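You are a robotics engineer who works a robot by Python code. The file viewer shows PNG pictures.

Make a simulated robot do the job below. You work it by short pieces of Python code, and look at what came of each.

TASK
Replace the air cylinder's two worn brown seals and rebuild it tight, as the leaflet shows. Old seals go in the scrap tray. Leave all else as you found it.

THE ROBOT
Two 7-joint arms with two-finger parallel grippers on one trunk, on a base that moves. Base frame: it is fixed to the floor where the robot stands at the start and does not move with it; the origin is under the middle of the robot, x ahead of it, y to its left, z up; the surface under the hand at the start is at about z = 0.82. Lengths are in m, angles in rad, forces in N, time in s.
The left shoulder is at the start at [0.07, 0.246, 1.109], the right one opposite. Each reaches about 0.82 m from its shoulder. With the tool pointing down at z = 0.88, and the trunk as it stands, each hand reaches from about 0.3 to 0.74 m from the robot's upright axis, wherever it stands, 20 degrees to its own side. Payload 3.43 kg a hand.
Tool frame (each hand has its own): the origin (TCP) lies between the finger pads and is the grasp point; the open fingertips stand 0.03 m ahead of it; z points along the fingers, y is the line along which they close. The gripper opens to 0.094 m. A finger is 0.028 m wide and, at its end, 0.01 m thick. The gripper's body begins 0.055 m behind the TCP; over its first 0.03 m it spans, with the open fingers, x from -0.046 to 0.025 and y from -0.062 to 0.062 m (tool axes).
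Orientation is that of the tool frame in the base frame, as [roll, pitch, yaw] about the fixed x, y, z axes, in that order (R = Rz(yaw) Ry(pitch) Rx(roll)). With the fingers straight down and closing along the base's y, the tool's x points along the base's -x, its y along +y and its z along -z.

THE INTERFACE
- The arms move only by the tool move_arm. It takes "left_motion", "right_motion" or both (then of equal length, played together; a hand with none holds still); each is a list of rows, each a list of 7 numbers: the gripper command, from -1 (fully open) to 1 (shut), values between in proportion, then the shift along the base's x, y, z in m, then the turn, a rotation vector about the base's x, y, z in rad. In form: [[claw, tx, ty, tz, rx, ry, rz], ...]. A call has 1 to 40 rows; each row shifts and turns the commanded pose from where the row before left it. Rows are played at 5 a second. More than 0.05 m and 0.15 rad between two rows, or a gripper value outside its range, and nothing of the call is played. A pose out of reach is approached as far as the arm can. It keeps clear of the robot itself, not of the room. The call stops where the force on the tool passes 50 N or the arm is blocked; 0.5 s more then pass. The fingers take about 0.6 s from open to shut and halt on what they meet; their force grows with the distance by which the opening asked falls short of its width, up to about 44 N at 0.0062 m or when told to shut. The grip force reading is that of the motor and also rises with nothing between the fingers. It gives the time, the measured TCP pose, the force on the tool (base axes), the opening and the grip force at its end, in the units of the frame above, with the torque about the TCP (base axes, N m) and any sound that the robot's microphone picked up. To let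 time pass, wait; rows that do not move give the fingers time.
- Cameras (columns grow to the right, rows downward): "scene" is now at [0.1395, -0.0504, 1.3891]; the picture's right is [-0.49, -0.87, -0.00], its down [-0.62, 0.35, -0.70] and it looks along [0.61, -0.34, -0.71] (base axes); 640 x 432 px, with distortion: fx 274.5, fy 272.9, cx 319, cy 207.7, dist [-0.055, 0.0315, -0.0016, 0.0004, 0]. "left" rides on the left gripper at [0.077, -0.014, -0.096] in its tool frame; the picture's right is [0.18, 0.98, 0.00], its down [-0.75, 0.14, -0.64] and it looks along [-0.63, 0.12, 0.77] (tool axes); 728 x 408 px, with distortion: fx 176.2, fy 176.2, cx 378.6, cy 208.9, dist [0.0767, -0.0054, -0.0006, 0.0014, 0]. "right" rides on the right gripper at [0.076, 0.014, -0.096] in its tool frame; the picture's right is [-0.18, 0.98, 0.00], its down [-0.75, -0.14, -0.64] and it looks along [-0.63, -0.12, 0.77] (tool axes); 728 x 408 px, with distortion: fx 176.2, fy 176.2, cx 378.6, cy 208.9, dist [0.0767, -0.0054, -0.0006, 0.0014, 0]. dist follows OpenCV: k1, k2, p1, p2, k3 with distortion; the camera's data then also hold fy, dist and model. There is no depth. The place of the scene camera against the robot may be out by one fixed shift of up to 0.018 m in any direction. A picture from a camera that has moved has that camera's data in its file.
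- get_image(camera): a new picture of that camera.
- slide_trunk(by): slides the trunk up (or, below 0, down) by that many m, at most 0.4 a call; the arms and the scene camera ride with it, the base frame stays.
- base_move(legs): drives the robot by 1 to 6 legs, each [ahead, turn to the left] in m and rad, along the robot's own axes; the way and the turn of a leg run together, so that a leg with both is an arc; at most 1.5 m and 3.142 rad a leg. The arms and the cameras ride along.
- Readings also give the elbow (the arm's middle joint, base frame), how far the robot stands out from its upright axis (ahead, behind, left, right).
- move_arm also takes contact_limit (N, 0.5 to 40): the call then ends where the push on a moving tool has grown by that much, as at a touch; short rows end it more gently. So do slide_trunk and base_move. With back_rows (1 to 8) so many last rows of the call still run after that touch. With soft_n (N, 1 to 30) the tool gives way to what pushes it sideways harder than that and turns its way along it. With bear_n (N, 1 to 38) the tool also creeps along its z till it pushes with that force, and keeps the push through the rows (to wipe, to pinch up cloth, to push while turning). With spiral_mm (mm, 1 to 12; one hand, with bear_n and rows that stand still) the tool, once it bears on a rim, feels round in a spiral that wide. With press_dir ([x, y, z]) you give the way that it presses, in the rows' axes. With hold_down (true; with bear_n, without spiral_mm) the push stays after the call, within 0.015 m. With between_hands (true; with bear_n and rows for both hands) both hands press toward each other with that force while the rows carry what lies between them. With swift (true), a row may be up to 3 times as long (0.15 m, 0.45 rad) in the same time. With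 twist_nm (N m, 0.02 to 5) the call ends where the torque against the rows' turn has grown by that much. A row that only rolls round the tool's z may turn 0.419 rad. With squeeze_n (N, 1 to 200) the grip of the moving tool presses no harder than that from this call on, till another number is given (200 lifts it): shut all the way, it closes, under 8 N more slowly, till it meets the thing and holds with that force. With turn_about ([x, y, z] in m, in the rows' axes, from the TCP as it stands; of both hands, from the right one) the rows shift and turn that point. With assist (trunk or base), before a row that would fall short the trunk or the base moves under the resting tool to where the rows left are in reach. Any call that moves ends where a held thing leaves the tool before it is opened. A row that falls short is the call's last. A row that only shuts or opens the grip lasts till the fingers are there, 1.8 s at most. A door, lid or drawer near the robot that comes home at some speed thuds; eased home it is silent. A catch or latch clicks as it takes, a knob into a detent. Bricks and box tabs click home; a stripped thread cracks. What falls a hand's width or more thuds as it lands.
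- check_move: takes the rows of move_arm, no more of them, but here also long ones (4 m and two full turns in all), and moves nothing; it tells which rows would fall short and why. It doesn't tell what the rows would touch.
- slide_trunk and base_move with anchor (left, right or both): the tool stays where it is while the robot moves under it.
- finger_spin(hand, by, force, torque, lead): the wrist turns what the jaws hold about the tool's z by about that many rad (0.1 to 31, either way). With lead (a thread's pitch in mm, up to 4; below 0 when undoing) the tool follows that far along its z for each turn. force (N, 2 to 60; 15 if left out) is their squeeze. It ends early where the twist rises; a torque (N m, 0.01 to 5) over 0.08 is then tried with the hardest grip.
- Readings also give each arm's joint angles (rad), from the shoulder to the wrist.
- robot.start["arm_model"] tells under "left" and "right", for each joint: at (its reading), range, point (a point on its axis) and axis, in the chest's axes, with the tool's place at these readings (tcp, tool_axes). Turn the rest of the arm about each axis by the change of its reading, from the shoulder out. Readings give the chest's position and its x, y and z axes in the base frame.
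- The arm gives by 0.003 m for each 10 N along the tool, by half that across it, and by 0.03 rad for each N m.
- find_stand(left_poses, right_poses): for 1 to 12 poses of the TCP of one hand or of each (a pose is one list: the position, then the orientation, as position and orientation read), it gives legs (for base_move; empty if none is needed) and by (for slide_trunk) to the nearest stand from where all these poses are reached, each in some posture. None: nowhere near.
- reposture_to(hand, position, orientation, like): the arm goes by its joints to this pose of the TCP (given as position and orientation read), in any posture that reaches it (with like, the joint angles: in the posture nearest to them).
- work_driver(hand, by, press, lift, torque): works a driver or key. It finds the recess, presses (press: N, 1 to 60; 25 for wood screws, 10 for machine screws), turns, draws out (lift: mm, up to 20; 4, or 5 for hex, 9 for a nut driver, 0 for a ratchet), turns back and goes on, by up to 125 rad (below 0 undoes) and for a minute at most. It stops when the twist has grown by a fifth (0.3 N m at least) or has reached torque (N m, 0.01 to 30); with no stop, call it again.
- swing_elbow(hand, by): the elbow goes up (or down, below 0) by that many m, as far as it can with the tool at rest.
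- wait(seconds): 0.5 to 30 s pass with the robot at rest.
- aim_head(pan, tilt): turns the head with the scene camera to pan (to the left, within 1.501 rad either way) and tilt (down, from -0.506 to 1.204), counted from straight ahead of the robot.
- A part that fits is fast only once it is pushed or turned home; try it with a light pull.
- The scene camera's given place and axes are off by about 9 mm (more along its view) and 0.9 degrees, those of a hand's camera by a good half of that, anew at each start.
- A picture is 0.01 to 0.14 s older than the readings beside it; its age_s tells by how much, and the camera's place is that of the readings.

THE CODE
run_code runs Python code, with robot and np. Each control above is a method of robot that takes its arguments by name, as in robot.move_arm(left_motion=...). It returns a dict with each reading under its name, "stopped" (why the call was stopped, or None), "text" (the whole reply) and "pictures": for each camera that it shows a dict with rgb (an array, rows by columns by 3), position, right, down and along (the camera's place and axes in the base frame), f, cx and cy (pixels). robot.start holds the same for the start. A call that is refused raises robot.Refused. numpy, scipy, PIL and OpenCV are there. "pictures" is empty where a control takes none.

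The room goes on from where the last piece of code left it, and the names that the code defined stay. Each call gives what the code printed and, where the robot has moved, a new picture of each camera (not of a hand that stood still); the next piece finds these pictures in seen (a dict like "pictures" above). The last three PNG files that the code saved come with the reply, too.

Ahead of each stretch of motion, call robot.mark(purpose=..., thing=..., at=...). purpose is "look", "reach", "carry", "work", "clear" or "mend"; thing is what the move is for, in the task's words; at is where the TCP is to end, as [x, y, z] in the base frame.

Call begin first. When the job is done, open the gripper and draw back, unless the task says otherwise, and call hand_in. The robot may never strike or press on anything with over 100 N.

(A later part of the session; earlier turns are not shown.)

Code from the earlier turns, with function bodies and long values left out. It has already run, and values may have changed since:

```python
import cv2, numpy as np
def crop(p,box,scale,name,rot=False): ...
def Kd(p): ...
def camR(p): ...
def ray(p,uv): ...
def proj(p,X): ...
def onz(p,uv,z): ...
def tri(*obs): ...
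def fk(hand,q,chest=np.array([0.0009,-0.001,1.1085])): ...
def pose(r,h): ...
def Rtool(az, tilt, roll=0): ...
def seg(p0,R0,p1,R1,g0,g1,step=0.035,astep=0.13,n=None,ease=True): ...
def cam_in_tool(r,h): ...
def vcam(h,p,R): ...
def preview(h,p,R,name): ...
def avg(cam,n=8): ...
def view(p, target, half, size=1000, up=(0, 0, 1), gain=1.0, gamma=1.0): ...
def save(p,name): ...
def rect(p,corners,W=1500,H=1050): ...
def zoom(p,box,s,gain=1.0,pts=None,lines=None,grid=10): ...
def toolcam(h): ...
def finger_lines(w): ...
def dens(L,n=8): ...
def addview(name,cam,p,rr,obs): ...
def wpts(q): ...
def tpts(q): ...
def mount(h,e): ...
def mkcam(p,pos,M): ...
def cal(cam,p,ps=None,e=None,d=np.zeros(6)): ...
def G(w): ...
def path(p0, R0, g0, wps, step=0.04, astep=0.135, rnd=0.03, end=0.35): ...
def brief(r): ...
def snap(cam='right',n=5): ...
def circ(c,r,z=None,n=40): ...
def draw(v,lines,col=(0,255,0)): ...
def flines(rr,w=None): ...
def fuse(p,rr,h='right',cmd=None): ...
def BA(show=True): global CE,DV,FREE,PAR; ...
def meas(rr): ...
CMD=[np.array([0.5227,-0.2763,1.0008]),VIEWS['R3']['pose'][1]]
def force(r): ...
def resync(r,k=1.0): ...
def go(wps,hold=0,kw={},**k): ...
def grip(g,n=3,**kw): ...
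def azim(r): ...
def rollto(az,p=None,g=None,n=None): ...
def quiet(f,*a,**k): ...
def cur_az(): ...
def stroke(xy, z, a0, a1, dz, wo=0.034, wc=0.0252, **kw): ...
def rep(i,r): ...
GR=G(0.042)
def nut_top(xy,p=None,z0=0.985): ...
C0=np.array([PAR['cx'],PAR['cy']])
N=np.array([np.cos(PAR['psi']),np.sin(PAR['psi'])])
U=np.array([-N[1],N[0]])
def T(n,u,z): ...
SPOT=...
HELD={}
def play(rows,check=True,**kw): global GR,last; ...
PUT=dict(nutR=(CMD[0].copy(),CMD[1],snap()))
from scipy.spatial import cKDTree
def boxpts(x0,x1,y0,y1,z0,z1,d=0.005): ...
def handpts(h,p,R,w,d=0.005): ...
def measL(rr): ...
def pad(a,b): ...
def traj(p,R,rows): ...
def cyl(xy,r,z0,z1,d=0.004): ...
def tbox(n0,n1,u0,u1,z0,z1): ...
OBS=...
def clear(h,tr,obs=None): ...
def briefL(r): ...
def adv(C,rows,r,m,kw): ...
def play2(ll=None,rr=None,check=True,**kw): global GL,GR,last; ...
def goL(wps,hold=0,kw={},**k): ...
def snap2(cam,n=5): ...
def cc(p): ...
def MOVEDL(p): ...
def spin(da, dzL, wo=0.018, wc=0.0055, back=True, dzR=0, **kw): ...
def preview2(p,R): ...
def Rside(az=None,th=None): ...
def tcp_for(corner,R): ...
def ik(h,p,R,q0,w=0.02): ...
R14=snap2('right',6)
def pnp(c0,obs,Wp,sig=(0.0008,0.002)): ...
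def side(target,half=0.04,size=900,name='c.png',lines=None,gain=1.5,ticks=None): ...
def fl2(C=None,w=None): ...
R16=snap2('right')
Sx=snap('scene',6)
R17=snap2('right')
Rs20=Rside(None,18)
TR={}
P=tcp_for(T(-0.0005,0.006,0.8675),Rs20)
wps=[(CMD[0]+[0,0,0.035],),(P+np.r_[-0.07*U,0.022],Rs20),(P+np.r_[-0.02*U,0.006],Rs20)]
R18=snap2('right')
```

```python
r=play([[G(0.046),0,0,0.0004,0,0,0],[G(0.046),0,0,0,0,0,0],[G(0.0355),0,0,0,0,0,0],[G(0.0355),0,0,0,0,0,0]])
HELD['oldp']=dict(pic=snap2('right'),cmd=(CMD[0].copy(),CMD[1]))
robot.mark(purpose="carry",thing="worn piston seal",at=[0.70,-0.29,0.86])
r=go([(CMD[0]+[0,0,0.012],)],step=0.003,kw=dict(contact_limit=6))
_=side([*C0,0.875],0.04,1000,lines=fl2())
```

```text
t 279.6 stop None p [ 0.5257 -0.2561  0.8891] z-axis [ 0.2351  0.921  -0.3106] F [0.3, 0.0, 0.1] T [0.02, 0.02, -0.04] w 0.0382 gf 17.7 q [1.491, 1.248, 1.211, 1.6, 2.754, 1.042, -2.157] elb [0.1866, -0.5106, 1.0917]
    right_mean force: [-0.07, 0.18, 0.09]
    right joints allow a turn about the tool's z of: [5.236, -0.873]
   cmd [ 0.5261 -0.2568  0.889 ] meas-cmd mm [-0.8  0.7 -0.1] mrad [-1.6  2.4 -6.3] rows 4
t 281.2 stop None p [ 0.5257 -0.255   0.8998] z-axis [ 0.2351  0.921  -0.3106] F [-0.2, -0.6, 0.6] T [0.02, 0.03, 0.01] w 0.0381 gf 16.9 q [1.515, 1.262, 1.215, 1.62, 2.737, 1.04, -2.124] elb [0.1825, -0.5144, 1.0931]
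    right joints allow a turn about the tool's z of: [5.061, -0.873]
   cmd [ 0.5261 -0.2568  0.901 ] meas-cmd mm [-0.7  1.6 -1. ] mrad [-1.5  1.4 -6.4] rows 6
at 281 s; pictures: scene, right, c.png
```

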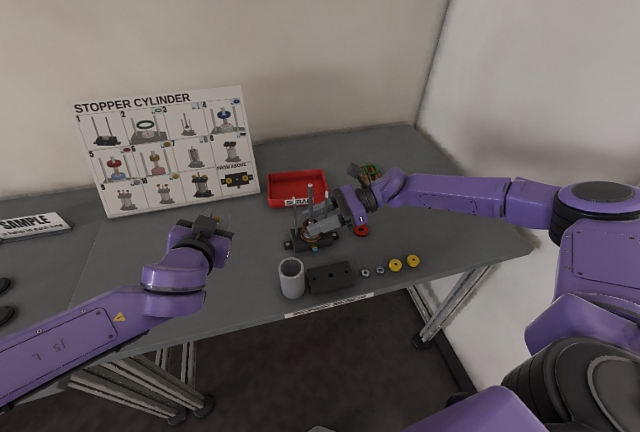

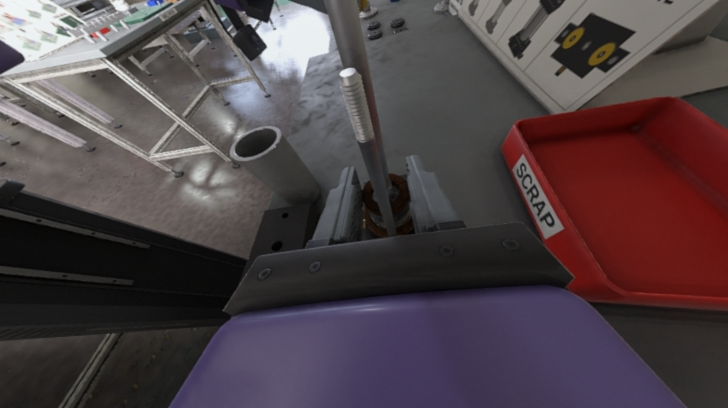

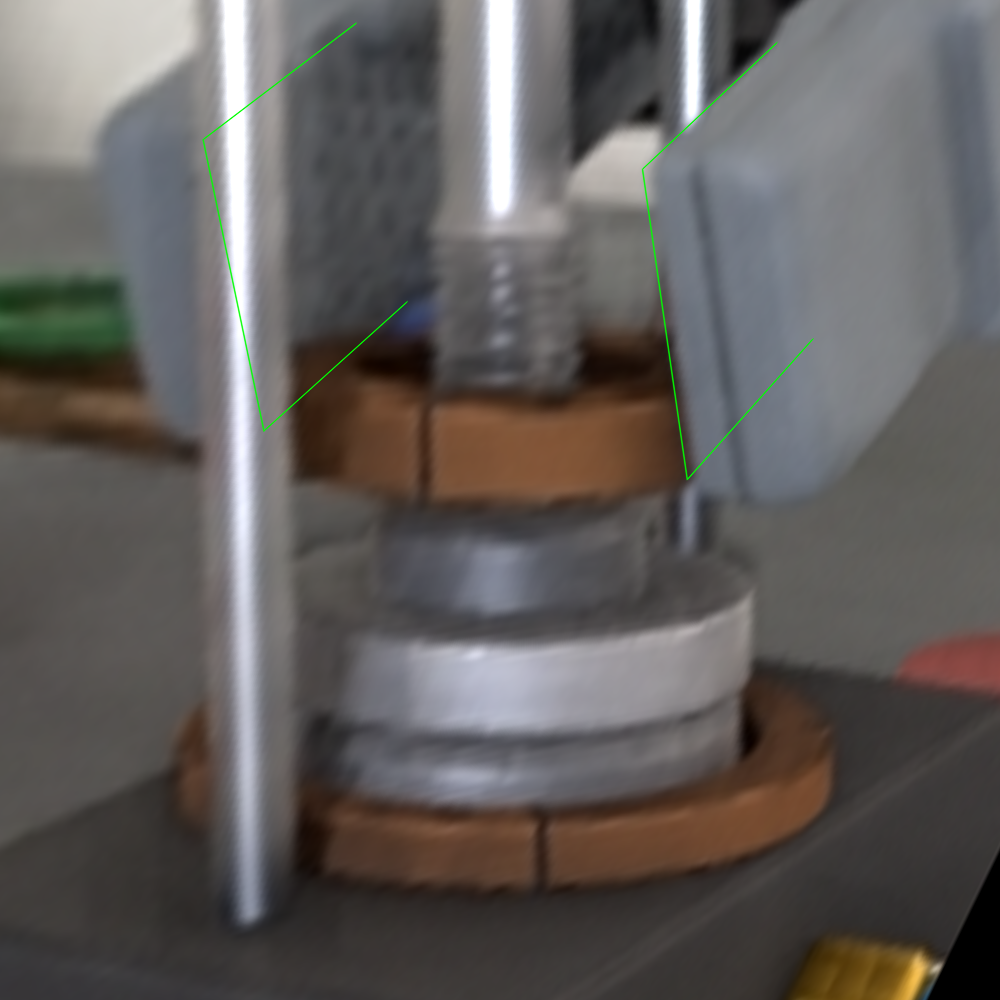

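```python
rim=[TR[k] for k in('FL','BL','BR','FR','FL')]
OBS['tray']=np.vstack([np.c_[np.linspace(rim[i][:2],rim[i+1][:2],60),np.full(60,z)] for i in range(4) for z in np.arange(0.822,0.8601,0.004)])
def inhand(key,X): c=HELD[key]['cmd']; return c[1].inv().apply(np.array(X)-c[0])
def ringpts(key,cen,r,z0,z1): return inhand(key,np.vstack([circ(cen,r,z0),circ(cen,r,z1)]))
rp=ringpts('oldp',T(-0.001,-0.001,0),0.02,0.8685,0.8755)
Rt=Rside(45,48); q=Rt.apply(rp); tgt=T(0.19,0.035,0)
Pt=np.r_[tgt[:2]-q.mean(0)[:2],0.827-q[:,2].min()]; print(Pt)
p0=CMD[0].copy()
up=[(np.r_[p0[:2],1.045],)]
wps=[(np.r_[p0[:2]+0.10*N,1.05],Rside(62,28)),(np.r_[Pt[:2],0.96],Rt),(Pt+[0,0,0.006],Rt)]
rows=path(CMD[0],CMD[1],GR,up,step=0.018,end=0.8)+path(np.r_[p0[:2],1.045],CMD[1],GR,wps,step=0.03,rnd=0.04)
print(len(rows),clear('right',traj(*CMD,rows)[9:]),clear('right',[(Pt,Rt,0.056)]))
print(robot.check_move(right_motion=rows)['text'])
```

```text
[ 0.7194 -0.2561  0.8629]
23 {'table': 0.0175, 'tieL': 0.0492, 'tieR': 0.0501, 'rod': 0.0136, 'barrel': 0.1454, 'base': 0.0751, 'tray': 0.0137} {'table': 0.0115, 'tieL': 0.0983, 'tieR': 0.0766, 'rod': 0.0834, 'barrel': 0.1991, 'base': 0.0726, 'tray': 0.0047}
every row is in reach
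at 281 s; pictures: scene
```

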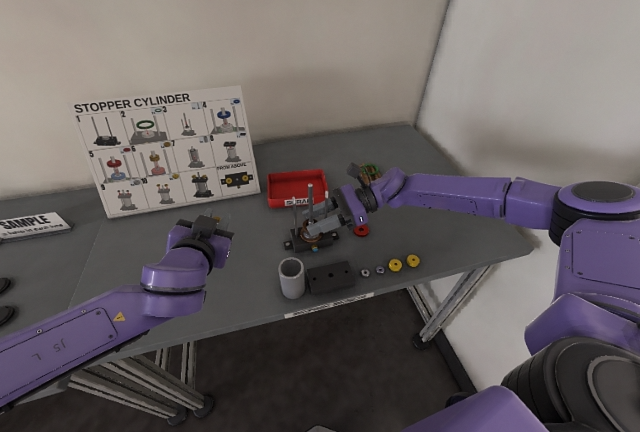

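```python
def best_release(rp,us,w,th=48,zlow=0.827):
    out=[]
    for az in(45,55,65):
        for n_ in(0.18,0.19,0.2):
            for u_ in us:
                R=Rside(az,th); q=R.apply(rp); t=T(n_,u_,0); P=np.r_[t[:2]-q.mean(0)[:2],zlow-q[:,2].min()]
                c=clear('right',[(P,R,w)],dict(tray=OBS['tray']))['tray']; cr=cKDTree(q+P).query(OBS['tray'])[0].min()
                out.append((min(c,cr),az,n_,u_,P,R))
    out.sort(key=lambda a:-a[0]); print([(round(float(o[0]),4),)+o[1:4] for o in out[:5]]); return out[0]
b=best_release(rp,(0.025,0.035),0.052); Pt,Rt=b[4],b[5]
wps=[(np.r_[p0[:2]+0.10*N,1.05],Rside(68,28)),(np.r_[Pt[:2],0.96],Rt),(Pt+[0,0,0.008],Rt)]
rows=path(CMD[0],CMD[1],GR,up,step=0.018,end=0.6)+path(np.r_[p0[:2],1.045],CMD[1],GR,wps,step=0.03,rnd=0.04)
print(len(rows),clear('right',traj(*CMD,rows)[9:]))
robot.mark(purpose="carry",thing="worn piston seal",at=Pt.tolist())
r=play(rows)
r=go([(Pt-[0,0,0.002],)],step=0.003,kw=dict(contact_limit=2.5))
```

```text
[(0.0118, 65, 0.19, 0.025), (0.0112, 55, 0.2, 0.035), (0.0107, 65, 0.19, 0.035), (0.0099, 65, 0.2, 0.035), (0.0097, 55, 0.2, 0.025)]
23 {'table': 0.0195, 'tieL': 0.0494, 'tieR': 0.0501, 'rod': 0.0136, 'barrel': 0.1454, 'base': 0.0919, 'tray': 0.0205}
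t 286.4 stop None p [ 0.7181 -0.2666  0.8701] z-axis [ 0.2857  0.6059 -0.7425] F [-0.2, 0.9, 0.5] T [-0.01, 0.0, 0.04] w 0.0381 gf 16.7 q [1.52, 0.501, 1.187, 0.559, 2.295, 1.265, -1.747] elb [0.3392, -0.359, 1.0846]
    right joints allow a turn about the tool's z of: [4.887, -1.222]
   cmd [ 0.7187 -0.267   0.8709] meas-cmd mm [-0.9  0.6 -0.9] mrad [-0.8 -2.7 -1.8] rows 23
t 288.1 stop stopped in row 5 (right hand): the force on the tool changed by as much as was asked; the commanded pose now lies on the row's line, as far along as the tool got p [ 0.7181 -0.2655  0.8617] z-axis [ 0.2857  0.6059 -0.7425] F [0.1, 0.0, 1.1] T [0.03, 0.02, 0.01] w 0.0381 gf 16.6 q [1.497, 0.482, 1.194, 0.524, 2.299, 1.269, -1.765] elb [0.3386, -0.355, 1.0782]
    right joints allow a turn about the tool's z of: [4.887, -1.222]
    stopped in row 5 (right hand): the force on the tool changed by as much as was asked; the commanded pose now lies on the row's line, as far along as the tool got
   cmd [ 0.7187 -0.267   0.8615] meas-cmd mm [-0.7  1.6 -0. ] mrad [-0.7 -2.4 -2. ] rows 5
at 288 s; pictures: scene, right
```

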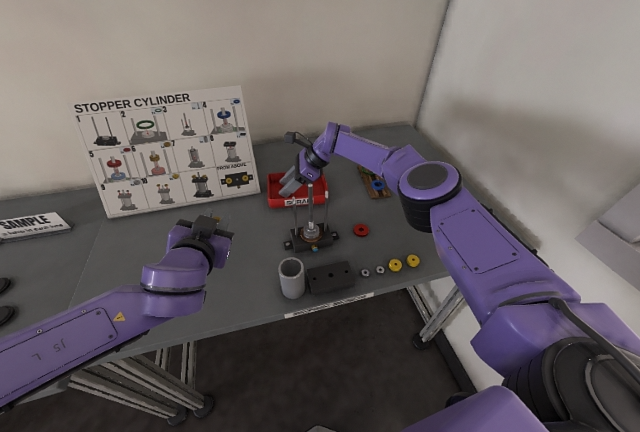

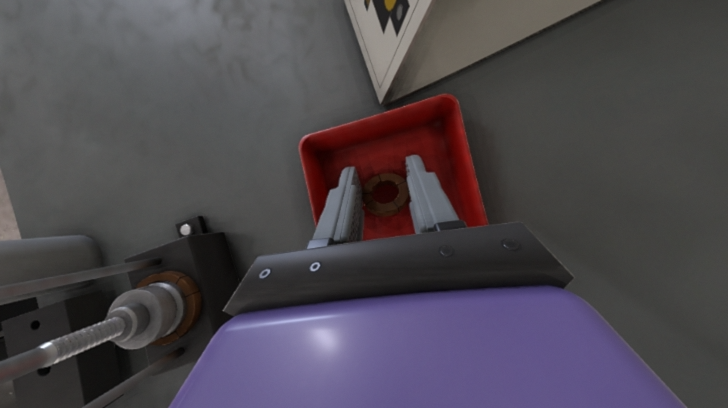

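```python
robot.mark(purpose="clear",thing="worn piston seal",at=(CMD[0]+[0,0,0.06]).tolist())
r=grip(G(0.052),1)
P=tcp_for(T(-0.0005,0.008,0.988),Rs20)
robot.mark(purpose="reach",thing="piston",at=P.tolist())
p0=CMD[0].copy()
wps=[(p0+[0,0,0.06],),(T(0.10,-0.075,1.02),Rside(72,30),G(0.04)),(P+np.r_[-0.06*U,0.012],Rs20,G(0.026)),(P+np.r_[-0.025*U,0.003],),(P,)]
rows=path(CMD[0],CMD[1],GR,wps,step=0.03,rnd=0.03,end=0.25)
print(clear('right',traj(*CMD,rows)))
r=play(rows+[[rows[-1][0],0,0,0,0,0,0]])
_=side([*C0,0.995],0.03,800,lines=fl2())
R19=snap2('right'); save(zoom(R19,(340,140,430,235),9,1.6,lines=[proj(cc(R19),circ(C0,0.005,1.0075))]),'b.png')
```

```text
t 288.6 stop None p [ 0.7173 -0.2661  0.8609] z-axis [ 0.2857  0.6059 -0.7425] F [-0.5, 0.1, 0.2] T [0.01, -0.01, -0.01] w 0.0521 gf 0.1 q [1.497, 0.485, 1.194, 0.527, 2.299, 1.269, -1.765] elb [0.3371, -0.3556, 1.0831]
    right_mean force: [0.12, 0.15, 0.15]
    right joints allow a turn about the tool's z of: [4.887, -1.222]
   cmd [ 0.7187 -0.267   0.8615] meas-cmd mm [-1.3  0.9 -0.6] mrad [-0.5 -1.9 -2.1] rows 1
{'table': 0.0231, 'tieL': 0.0275, 'tieR': 0.0168, 'rod': 0.0076, 'barrel': 0.1204, 'base': 0.0932, 'tray': 0.0126}
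t 292.1 stop None p [ 0.5273 -0.2538  1.0113] z-axis [ 0.2317  0.9225 -0.3087] F [0.5, 0.1, 0.7] T [-0.01, 0.02, 0.03] w 0.0261 gf 0.0 q [1.707, 1.344, 1.306, 1.723, 2.564, 1.1, -1.806] elb [0.162, -0.5221, 1.1159]
    right joints allow a turn about the tool's z of: [4.887, -1.222]
   cmd [ 0.5265 -0.2549  1.0091] meas-cmd mm [0.4 1.4 2.1] mrad [ 0.5  0.3 -2.8] rows 16
at 292 s; pictures: scene, right, c.png, b.png
```

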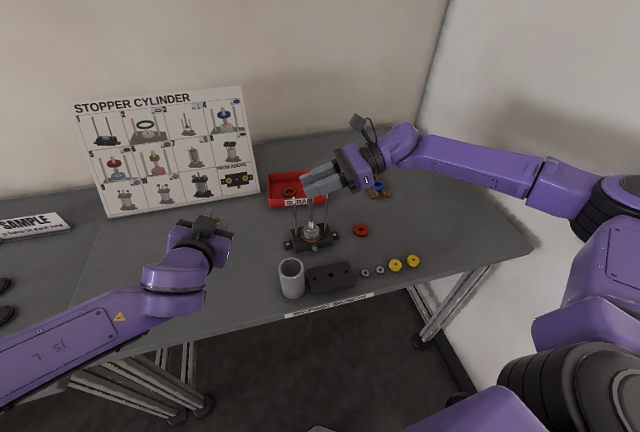

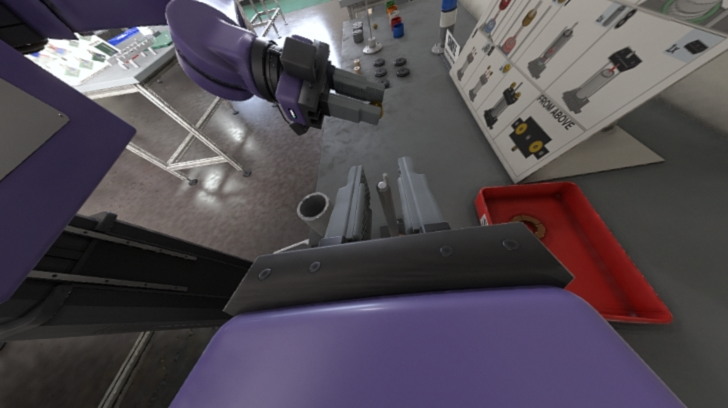

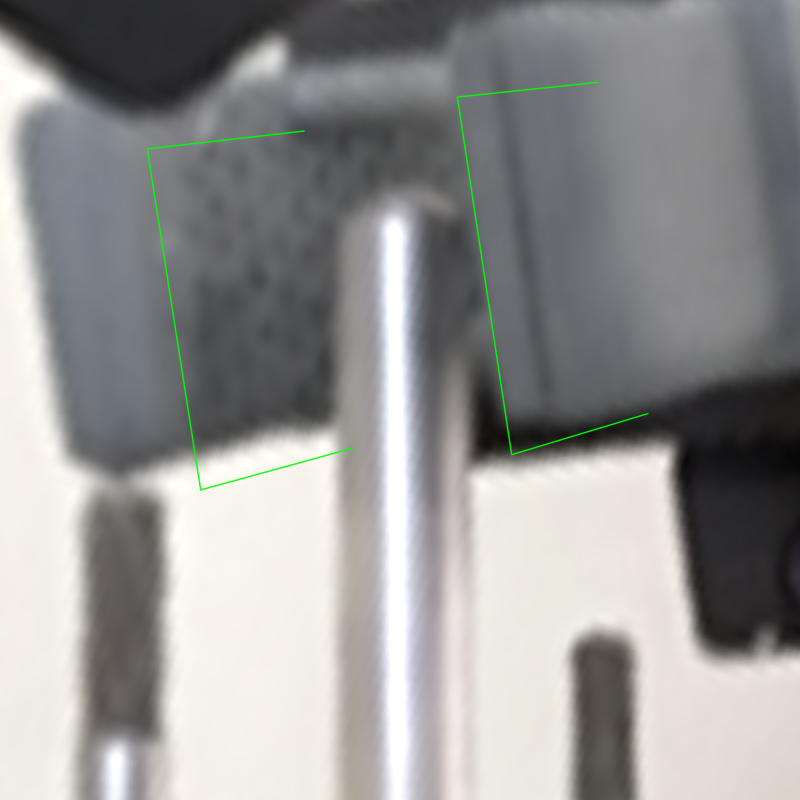

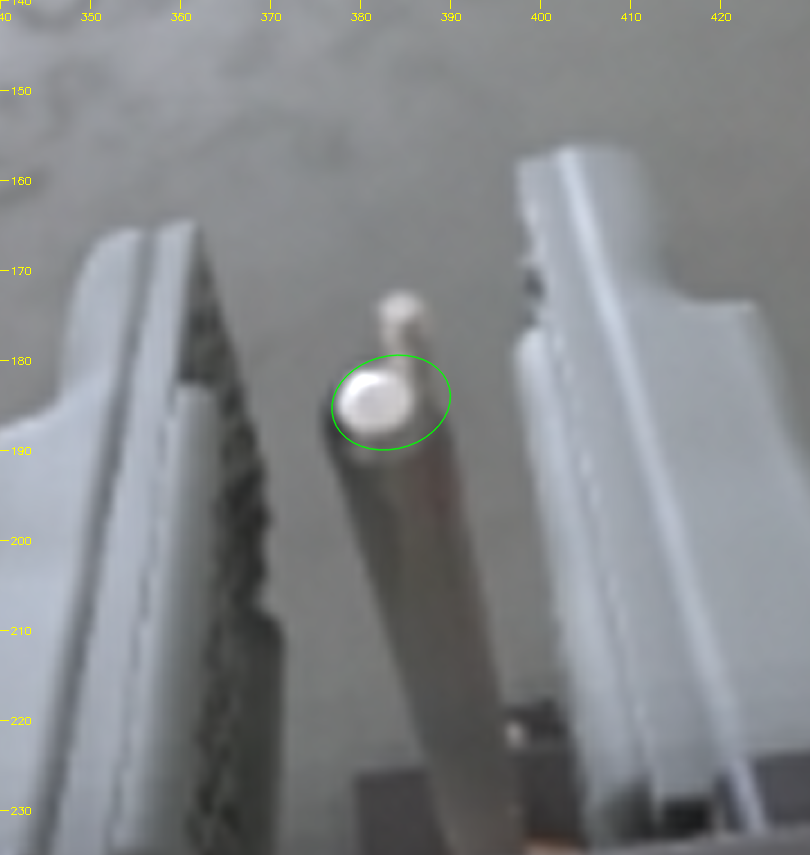

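```python
d=np.r_[-0.0009*N,-0.001]
r=play([[G(0.018),*d,0,0,0],[G(0.018),0,0,0,0,0,0],[1,0,0,0,0,0,0],[1,0,0,0,0,0,0]])
HELD['piston']=dict(pic=snap2('right'),cmd=(CMD[0].copy(),CMD[1]),left=side([*C0,0.865],0.04,900,name='a.png',lines=[circ(C0,0.019,0.868),circ(C0,0.0195,0.858)])[0])
SPOT['piston']=T(0.078,0.05,0)[:2]
robot.mark(purpose="carry",thing="piston",at=np.r_[CMD[0][:2]+SPOT['piston']-C0,0.968].tolist())
r=go([(CMD[0]+[0,0,0.014],)],step=0.004,kw=dict(contact_limit=6))
_=side([*C0,0.865],0.04,900)
```

```text
t 293.4 stop None p [ 0.5265 -0.2531  1.0103] z-axis [ 0.2316  0.9219 -0.3106] F [-0.2, -0.4, 0.8] T [-0.03, 0.0, 0.01] w 0.0089 gf 43.5 q [1.705, 1.347, 1.304, 1.73, 2.562, 1.096, -1.805] elb [0.1602, -0.5229, 1.1135]
    right_mean force: [-0.24, -0.15, 0.25]
    right joints allow a turn about the tool's z of: [4.887, -1.222]
   cmd [ 0.5257 -0.2547  1.0081] meas-cmd mm [0.1 2.  1.7] mrad [-1.6  1.5 -2.2] rows 4
t 295.0 stop None p [ 0.524  -0.2537  1.0228] z-axis [ 0.2317  0.9225 -0.3087] F [-1.2, -0.5, -1.4] T [-0.04, 0.01, -0.02] w 0.0089 gf 44.3 q [1.731, 1.356, 1.312, 1.738, 2.546, 1.108, -1.772] elb [0.1605, -0.5238, 1.1167]
    right joints allow a turn about the tool's z of: [4.887, -1.222]
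   cmd [ 0.5257 -0.2547  1.0221] meas-cmd mm [-1.7  1.3  0.6] mrad [-0.1  0.9 -2.8] rows 5
at 295 s; pictures: scene, right, a.png, c.png
```

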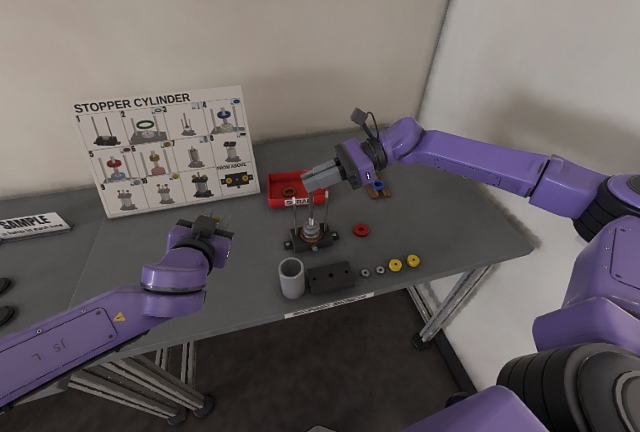

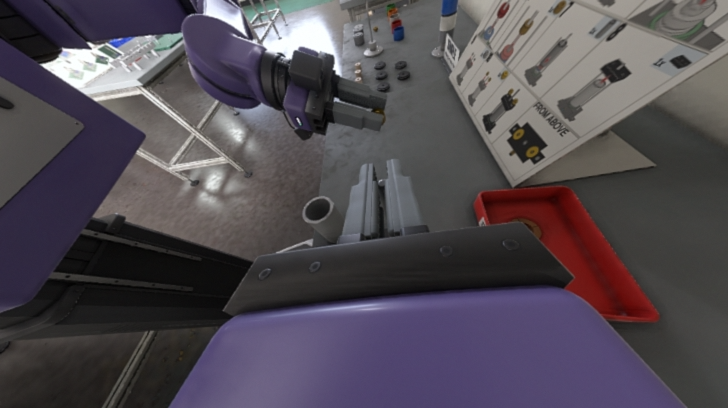

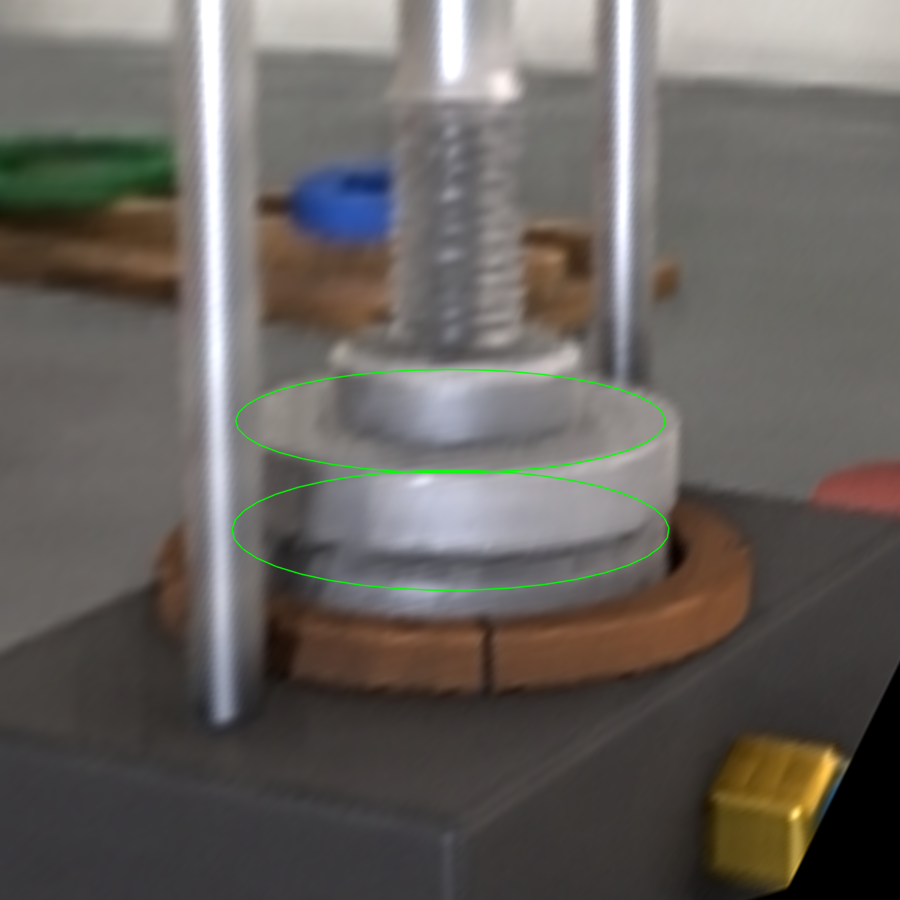

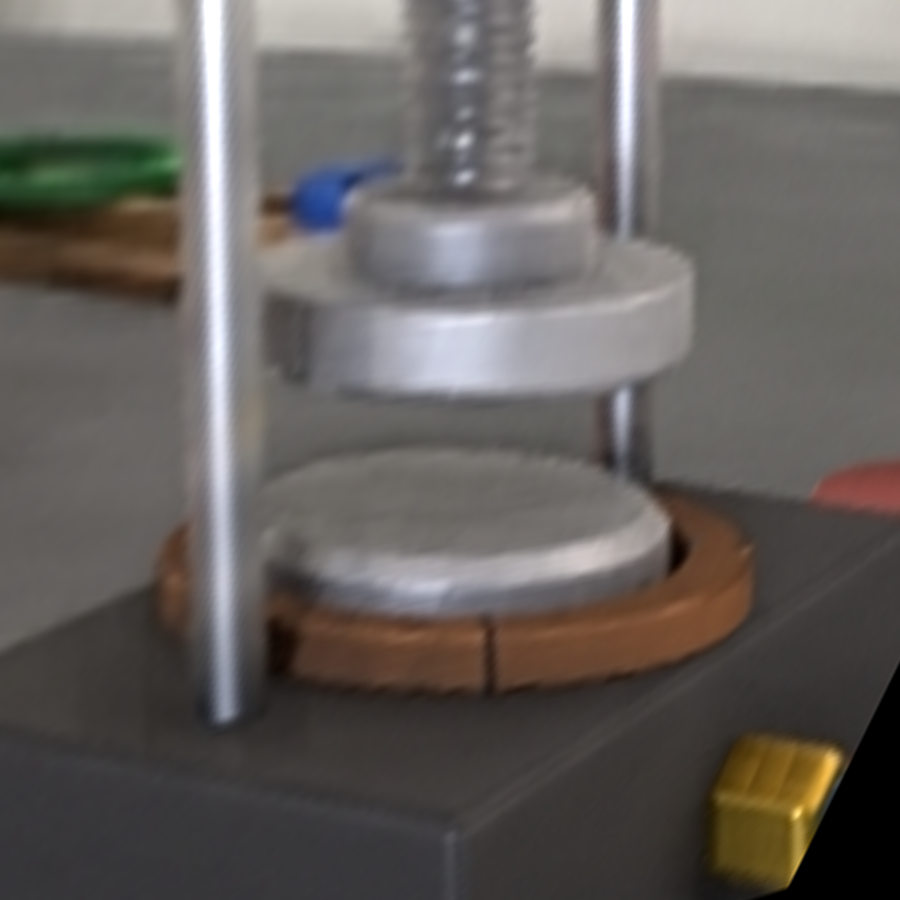

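```python
p0=CMD[0].copy(); off=p0[:2]-T(-0.0015,-0.0005,0)[:2]
Pp=np.r_[SPOT['piston']+off,0.9676]
wps=[(np.r_[T(0.05,0.002,0)[:2]+off,1.024],),(np.r_[Pp[:2],1.015],),(Pp+[0,0,0.007],)]
rows=path(CMD[0],CMD[1],GR,wps,step=0.02,rnd=0.02)
o={k:v for k,v in OBS.items() if k!='rod'}
print(clear('right',[(p,R,0.026) for p,R,w in traj(*CMD,rows)]+[(Pp,Rs20,0.026)],o))
r=play(rows)
r=go([(Pp-[0,0,0.005],)],step=0.003,kw=dict(contact_limit=2.5))
_=side([*SPOT['piston'],0.85],0.05,800)
```

```text
{'table': 0.1203, 'tieL': 0.0301, 'tieR': 0.0116, 'barrel': 0.1339, 'base': 0.0908, 'tray': 0.0828}
t 297.5 stop None p [ 0.6155 -0.223   0.9744] z-axis [ 0.2308  0.9231 -0.3077] F [-0.5, -0.9, -1.6] T [-0.03, 0.0, -0.02] w 0.0089 gf 44.2 q [1.499, 1.005, 1.456, 1.326, 2.574, 1.145, -1.888] elb [0.2488, -0.4739, 1.0953]
    right joints allow a turn about the tool's z of: [5.061, -1.222]
   cmd [ 0.615  -0.2249  0.9746] meas-cmd mm [0.3 1.8 0. ] mrad [ 0.3  1.  -2.3] rows 10
t 299.1 stop stopped in row 5 (right hand): the force on the tool changed by as much as was asked; the commanded pose now lies on the row's line, as far along as the tool got p [ 0.616  -0.2239  0.9702] z-axis [ 0.2317  0.9228 -0.3077] F [0.5, 0.0, 1.2] T [0.02, -0.02, 0.0] w 0.0089 gf 44.6 q [1.489, 1.004, 1.457, 1.321, 2.58, 1.145, -1.901] elb [0.2508, -0.4755, 1.0918]
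    right joints allow a turn about the tool's z of: [5.061, -1.222]
    stopped in row 5 (right hand): the force on the tool changed by as much as was asked; the commanded pose now lies on the row's line, as far along as the tool got
   cmd [ 0.615  -0.2249  0.9704] meas-cmd mm [ 0.5  0.8 -0. ] mrad [ 1.5  0.3 -3.4] rows 6
at 299 s; pictures: scene, right, c.png
```

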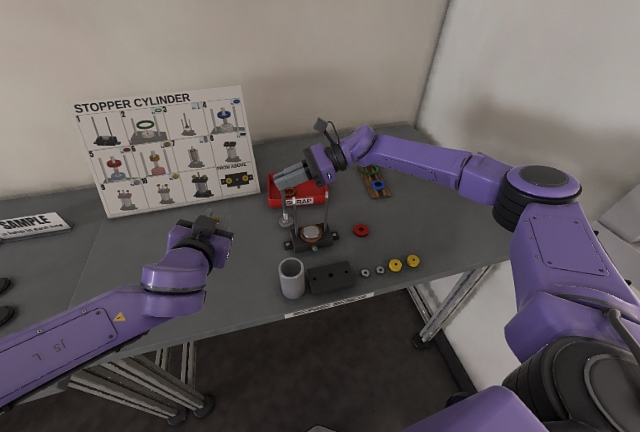

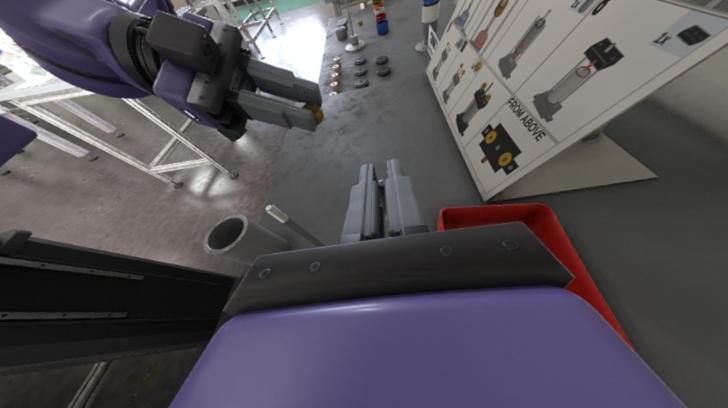

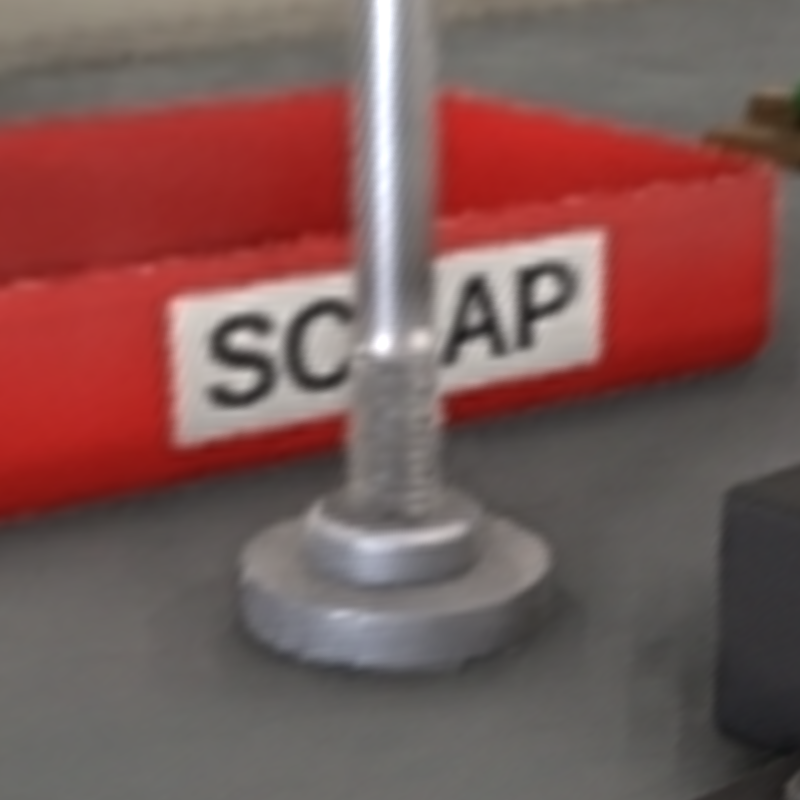

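```python
robot.mark(purpose="clear",thing="piston",at=(CMD[0]+np.r_[-0.05*U,0.0]).tolist())
r=grip(G(0.028),1)
PUT['piston']=(CMD[0].copy(),CMD[1],snap2('right'))
OBS['rod']=cyl(SPOT['piston'],.005,.83,0.97,.002); OBS['flange']=cyl(SPOT['piston'],.02,.82,0.83); OBS['red']=cyl(SPOT['red'],.021,.822,0.829)
OBS['lug']=tbox(-.011,.011,-.073,-.048,.82,.829)
Rs12=Rside(None,13)
P=tcp_for(T(0.0003,0.0045,0.8535),Rs12)
p0=CMD[0].copy()
wps=[(p0+np.r_[-0.05*U,0.004],),(T(0.055,-0.105,0.955),None,G(0.05)),(P+np.r_[-0.055*U,0.035],Rs12,G(0.068)),(P+np.r_[-0.012*U,0.008],)]
rows=path(CMD[0],CMD[1],GR,wps,step=0.03,rnd=0.025)
print(clear('right',traj(*CMD,rows)),clear('right',[(P-[0,0,0.0025],Rs12,0.054)]))
print(robot.check_move(right_motion=rows+path(wps[-1][0],Rs12,G(.068),[(P-[0,0,0.003],),(P+[0,0,0.15],)],rnd=0))['text'])
```

```text
t 299.6 stop None p [ 0.6161 -0.224   0.9699] z-axis [ 0.2317  0.9228 -0.3077] F [-0.1, -0.3, -1.6] T [0.0, -0.01, -0.05] w 0.0281 gf 0.1 q [1.487, 1.004, 1.457, 1.321, 2.58, 1.145, -1.901] elb [0.2508, -0.4755, 1.0918]
    right_mean force: [-0.32, 0.29, 0.26]
    right joints allow a turn about the tool's z of: [5.061, -1.222]
   cmd [ 0.615  -0.2249  0.9704] meas-cmd mm [ 0.5  0.7 -0.6] mrad [ 1.4  1.3 -3.4] rows 1
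{'table': 0.0275, 'tieL': 0.0436, 'tieR': 0.0132, 'rod': 0.009, 'barrel': 0.0788, 'base': 0.0121, 'tray': 0.0585, 'flange': 0.0553, 'red': 0.0234, 'lug': 0.0303} {'table': 0.017, 'tieL': 0.0335, 'tieR': 0.0238, 'rod': 0.051, 'barrel': 0.0766, 'base': 0.0013, 'tray': 0.0568, 'flange': 0.0451, 'red': 0.0159, 'lug': 0.0144}
every row is in reach
at 300 s; pictures: scene, right
```

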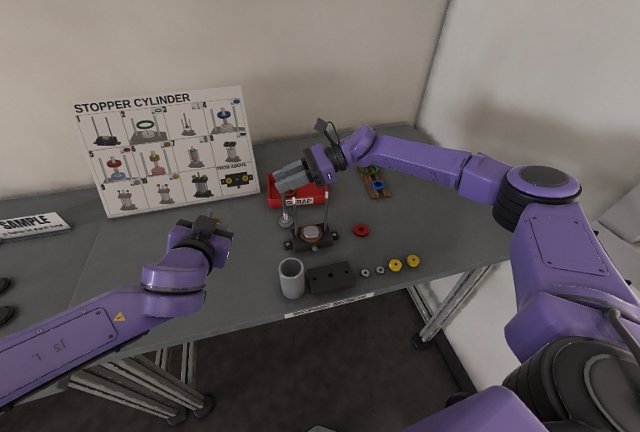

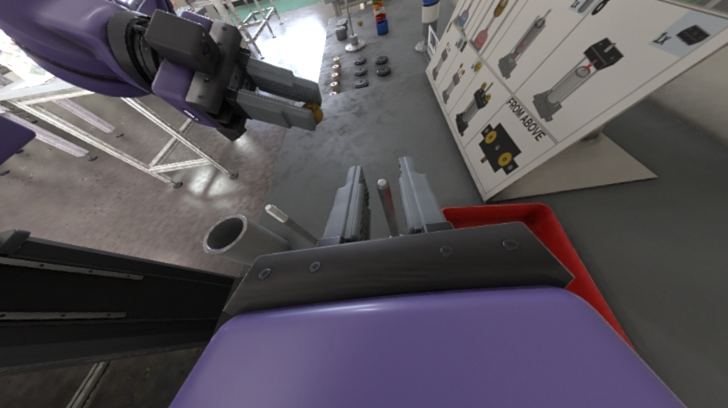

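```python
robot.mark(purpose="reach",thing="worn base seal",at=(P-[0,0,0.002]).tolist())
r=play(rows)
r=go([(P-[0,0,0.0015],)],step=0.004,kw=dict(contact_limit=4))
basetop=np.array([T(-.027,-.0475,0.8503),T(.027,-.0475,0.8503),T(.027,.0475,0.8503),T(-.027,.0475,0.8503),T(-.027,-.0475,0.8503)])
_=side([*C0,0.858],0.05,1200,lines=fl2()+[circ(C0,0.027,0.8555),basetop])
R20=snap2('right'); save(zoom(R20,(325,140,445,240),9,1.8,lines=[proj(cc(R20),circ(C0,0.027,0.855))]),'b.png')
```

```text
t 302.4 stop None p [ 0.5213 -0.271   0.8817] z-axis [ 0.2383  0.945  -0.2239] F [0.6, -0.2, -0.1] T [0.0, -0.02, -0.02] w 0.0681 gf 0.0 q [1.279, 1.257, 1.403, 1.538, 2.772, 1.145, -2.272] elb [0.1783, -0.5142, 1.0715]
    right joints allow a turn about the tool's z of: [5.236, -0.698]
   cmd [ 0.5231 -0.2718  0.8805] meas-cmd mm [-1.9  1.1  1.4] mrad [ 1.6  0.9 -3.7] rows 11
t 304.0 stop None p [ 0.5254 -0.259   0.8724] z-axis [ 0.2385  0.9455 -0.2219] F [-0.6, -0.3, -0.6] T [0.02, 0.04, 0.02] w 0.0681 gf 0.0 q [1.26, 1.223, 1.401, 1.525, 2.793, 1.117, -2.285] elb [0.1878, -0.5076, 1.0704]
    right joints allow a turn about the tool's z of: [5.236, -0.698]
   cmd [ 0.526  -0.2602  0.871 ] meas-cmd mm [-1.  1.  1.] mrad [ 1.9  0.7 -3.7] rows 6
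at 304 s; pictures: scene, right, c.png, b.png
```

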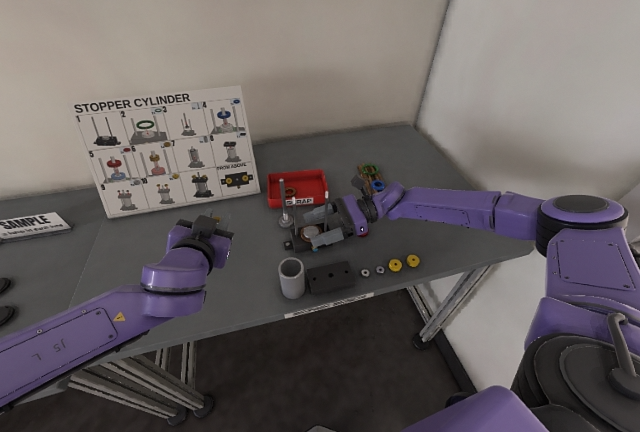

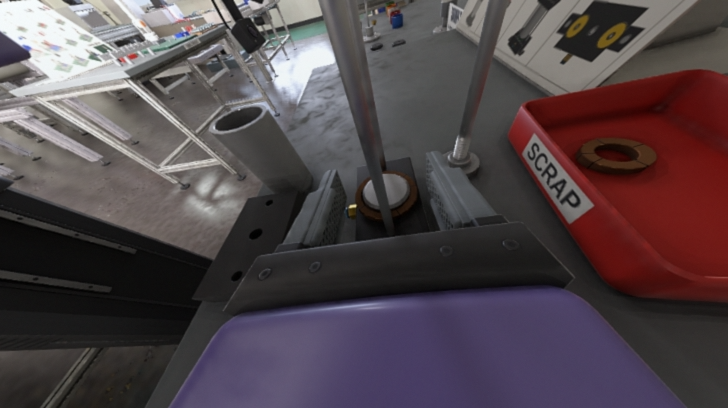

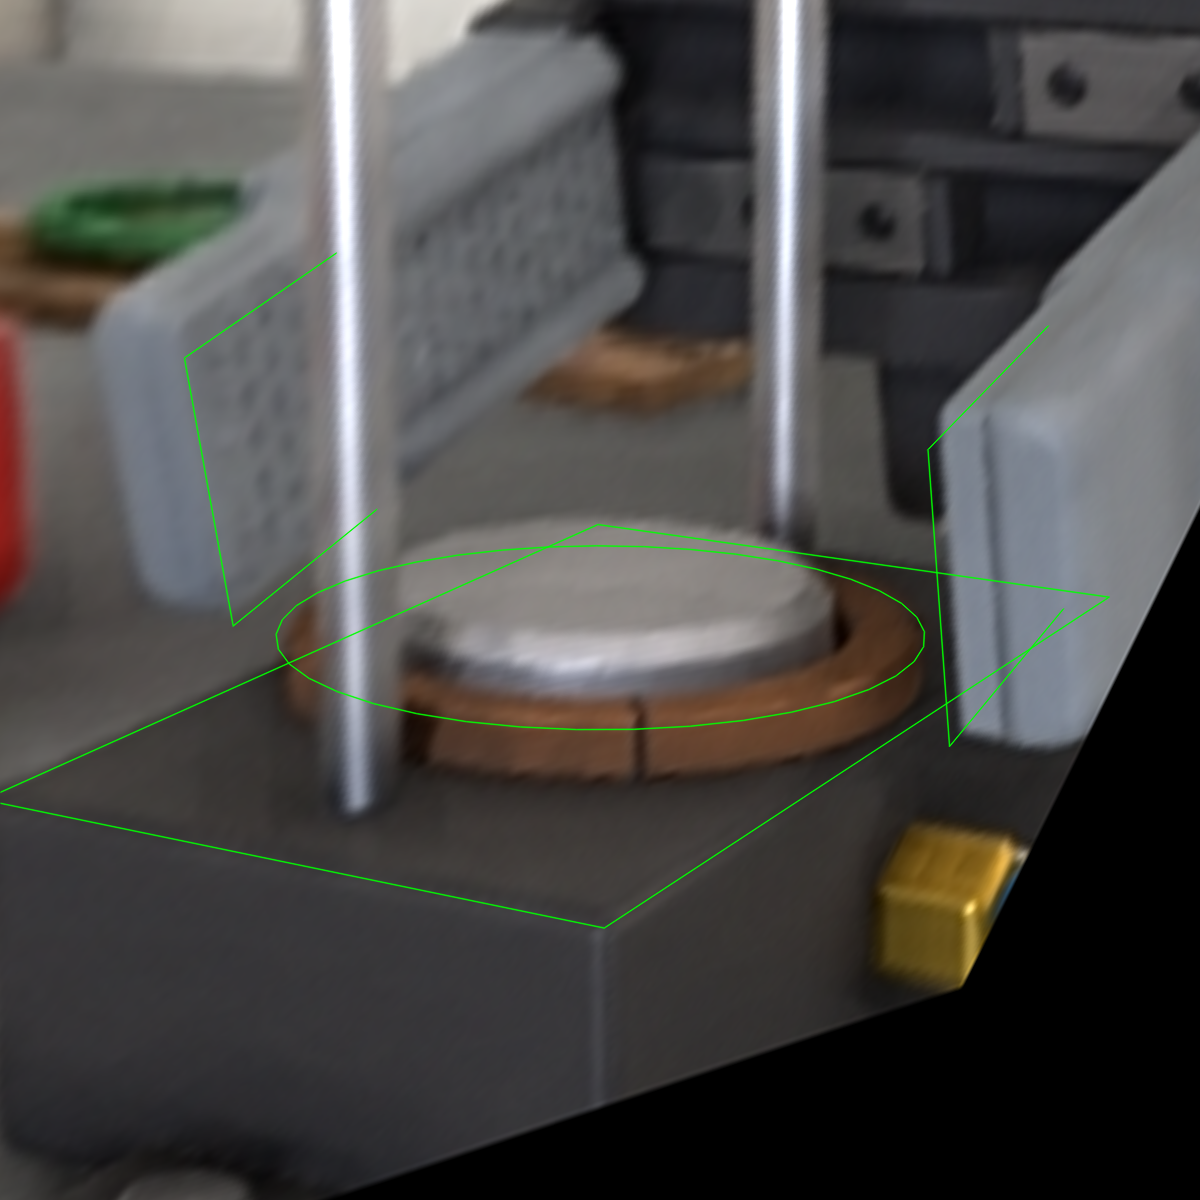

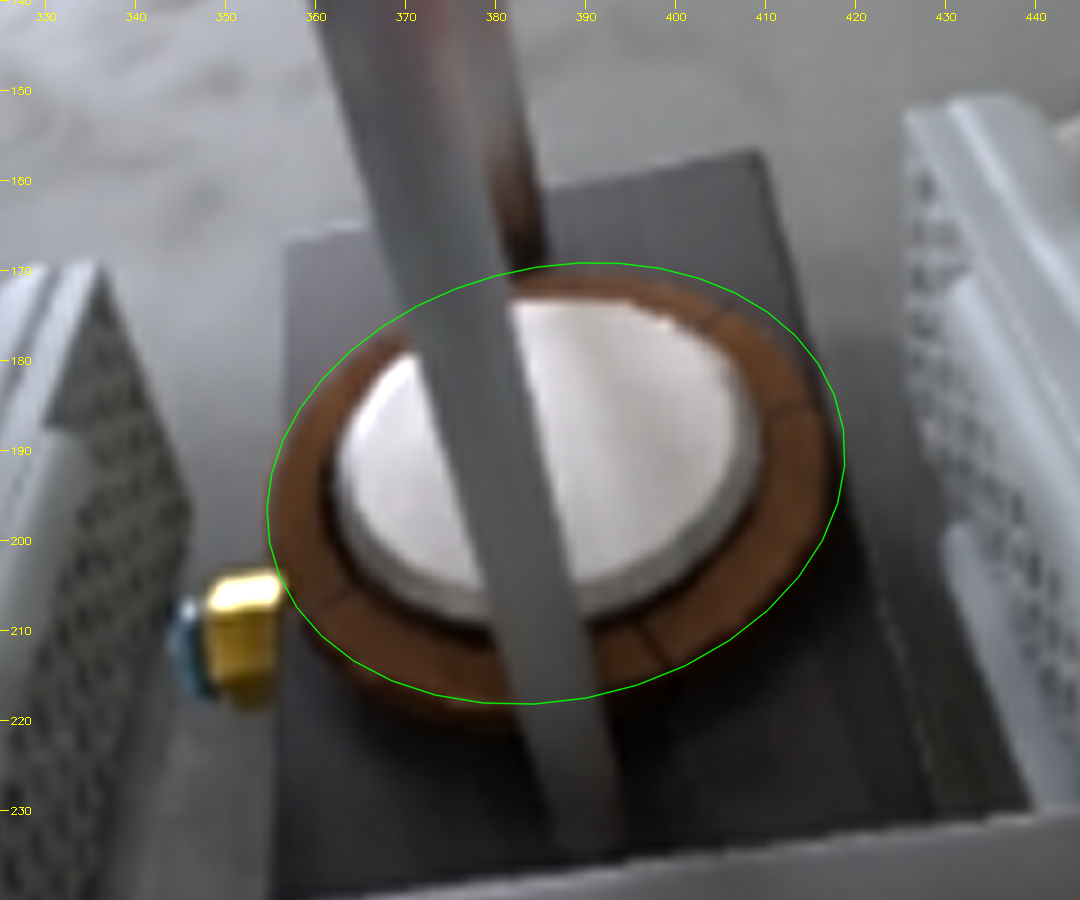

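```python
r=play([[G(0.062),*(0.0003*N),-0.001,0,0,0],[G(0.058),0,0,-0.001,0,0,0],[G(0.058),0,0,0,0,0,0]],contact_limit=4)
_=side([*C0,0.858],0.05,1200,lines=fl2()+[basetop])
```

```text
t 304.8 stop None p [ 0.5263 -0.2588  0.8694] z-axis [ 0.2393  0.945  -0.2229] F [-0.3, -0.7, 0.1] T [0.06, -0.01, -0.01] w 0.0582 gf 0.0 q [1.255, 1.216, 1.401, 1.518, 2.796, 1.117, -2.29] elb [0.1884, -0.5073, 1.0664]
    right joints allow a turn about the tool's z of: [5.236, -0.698]
   cmd [ 0.5263 -0.2602  0.869 ] meas-cmd mm [-0.4  1.6  0.1] mrad [ 1.6  1.2 -4.1] rows 3
at 305 s; pictures: scene, right, c.png
```

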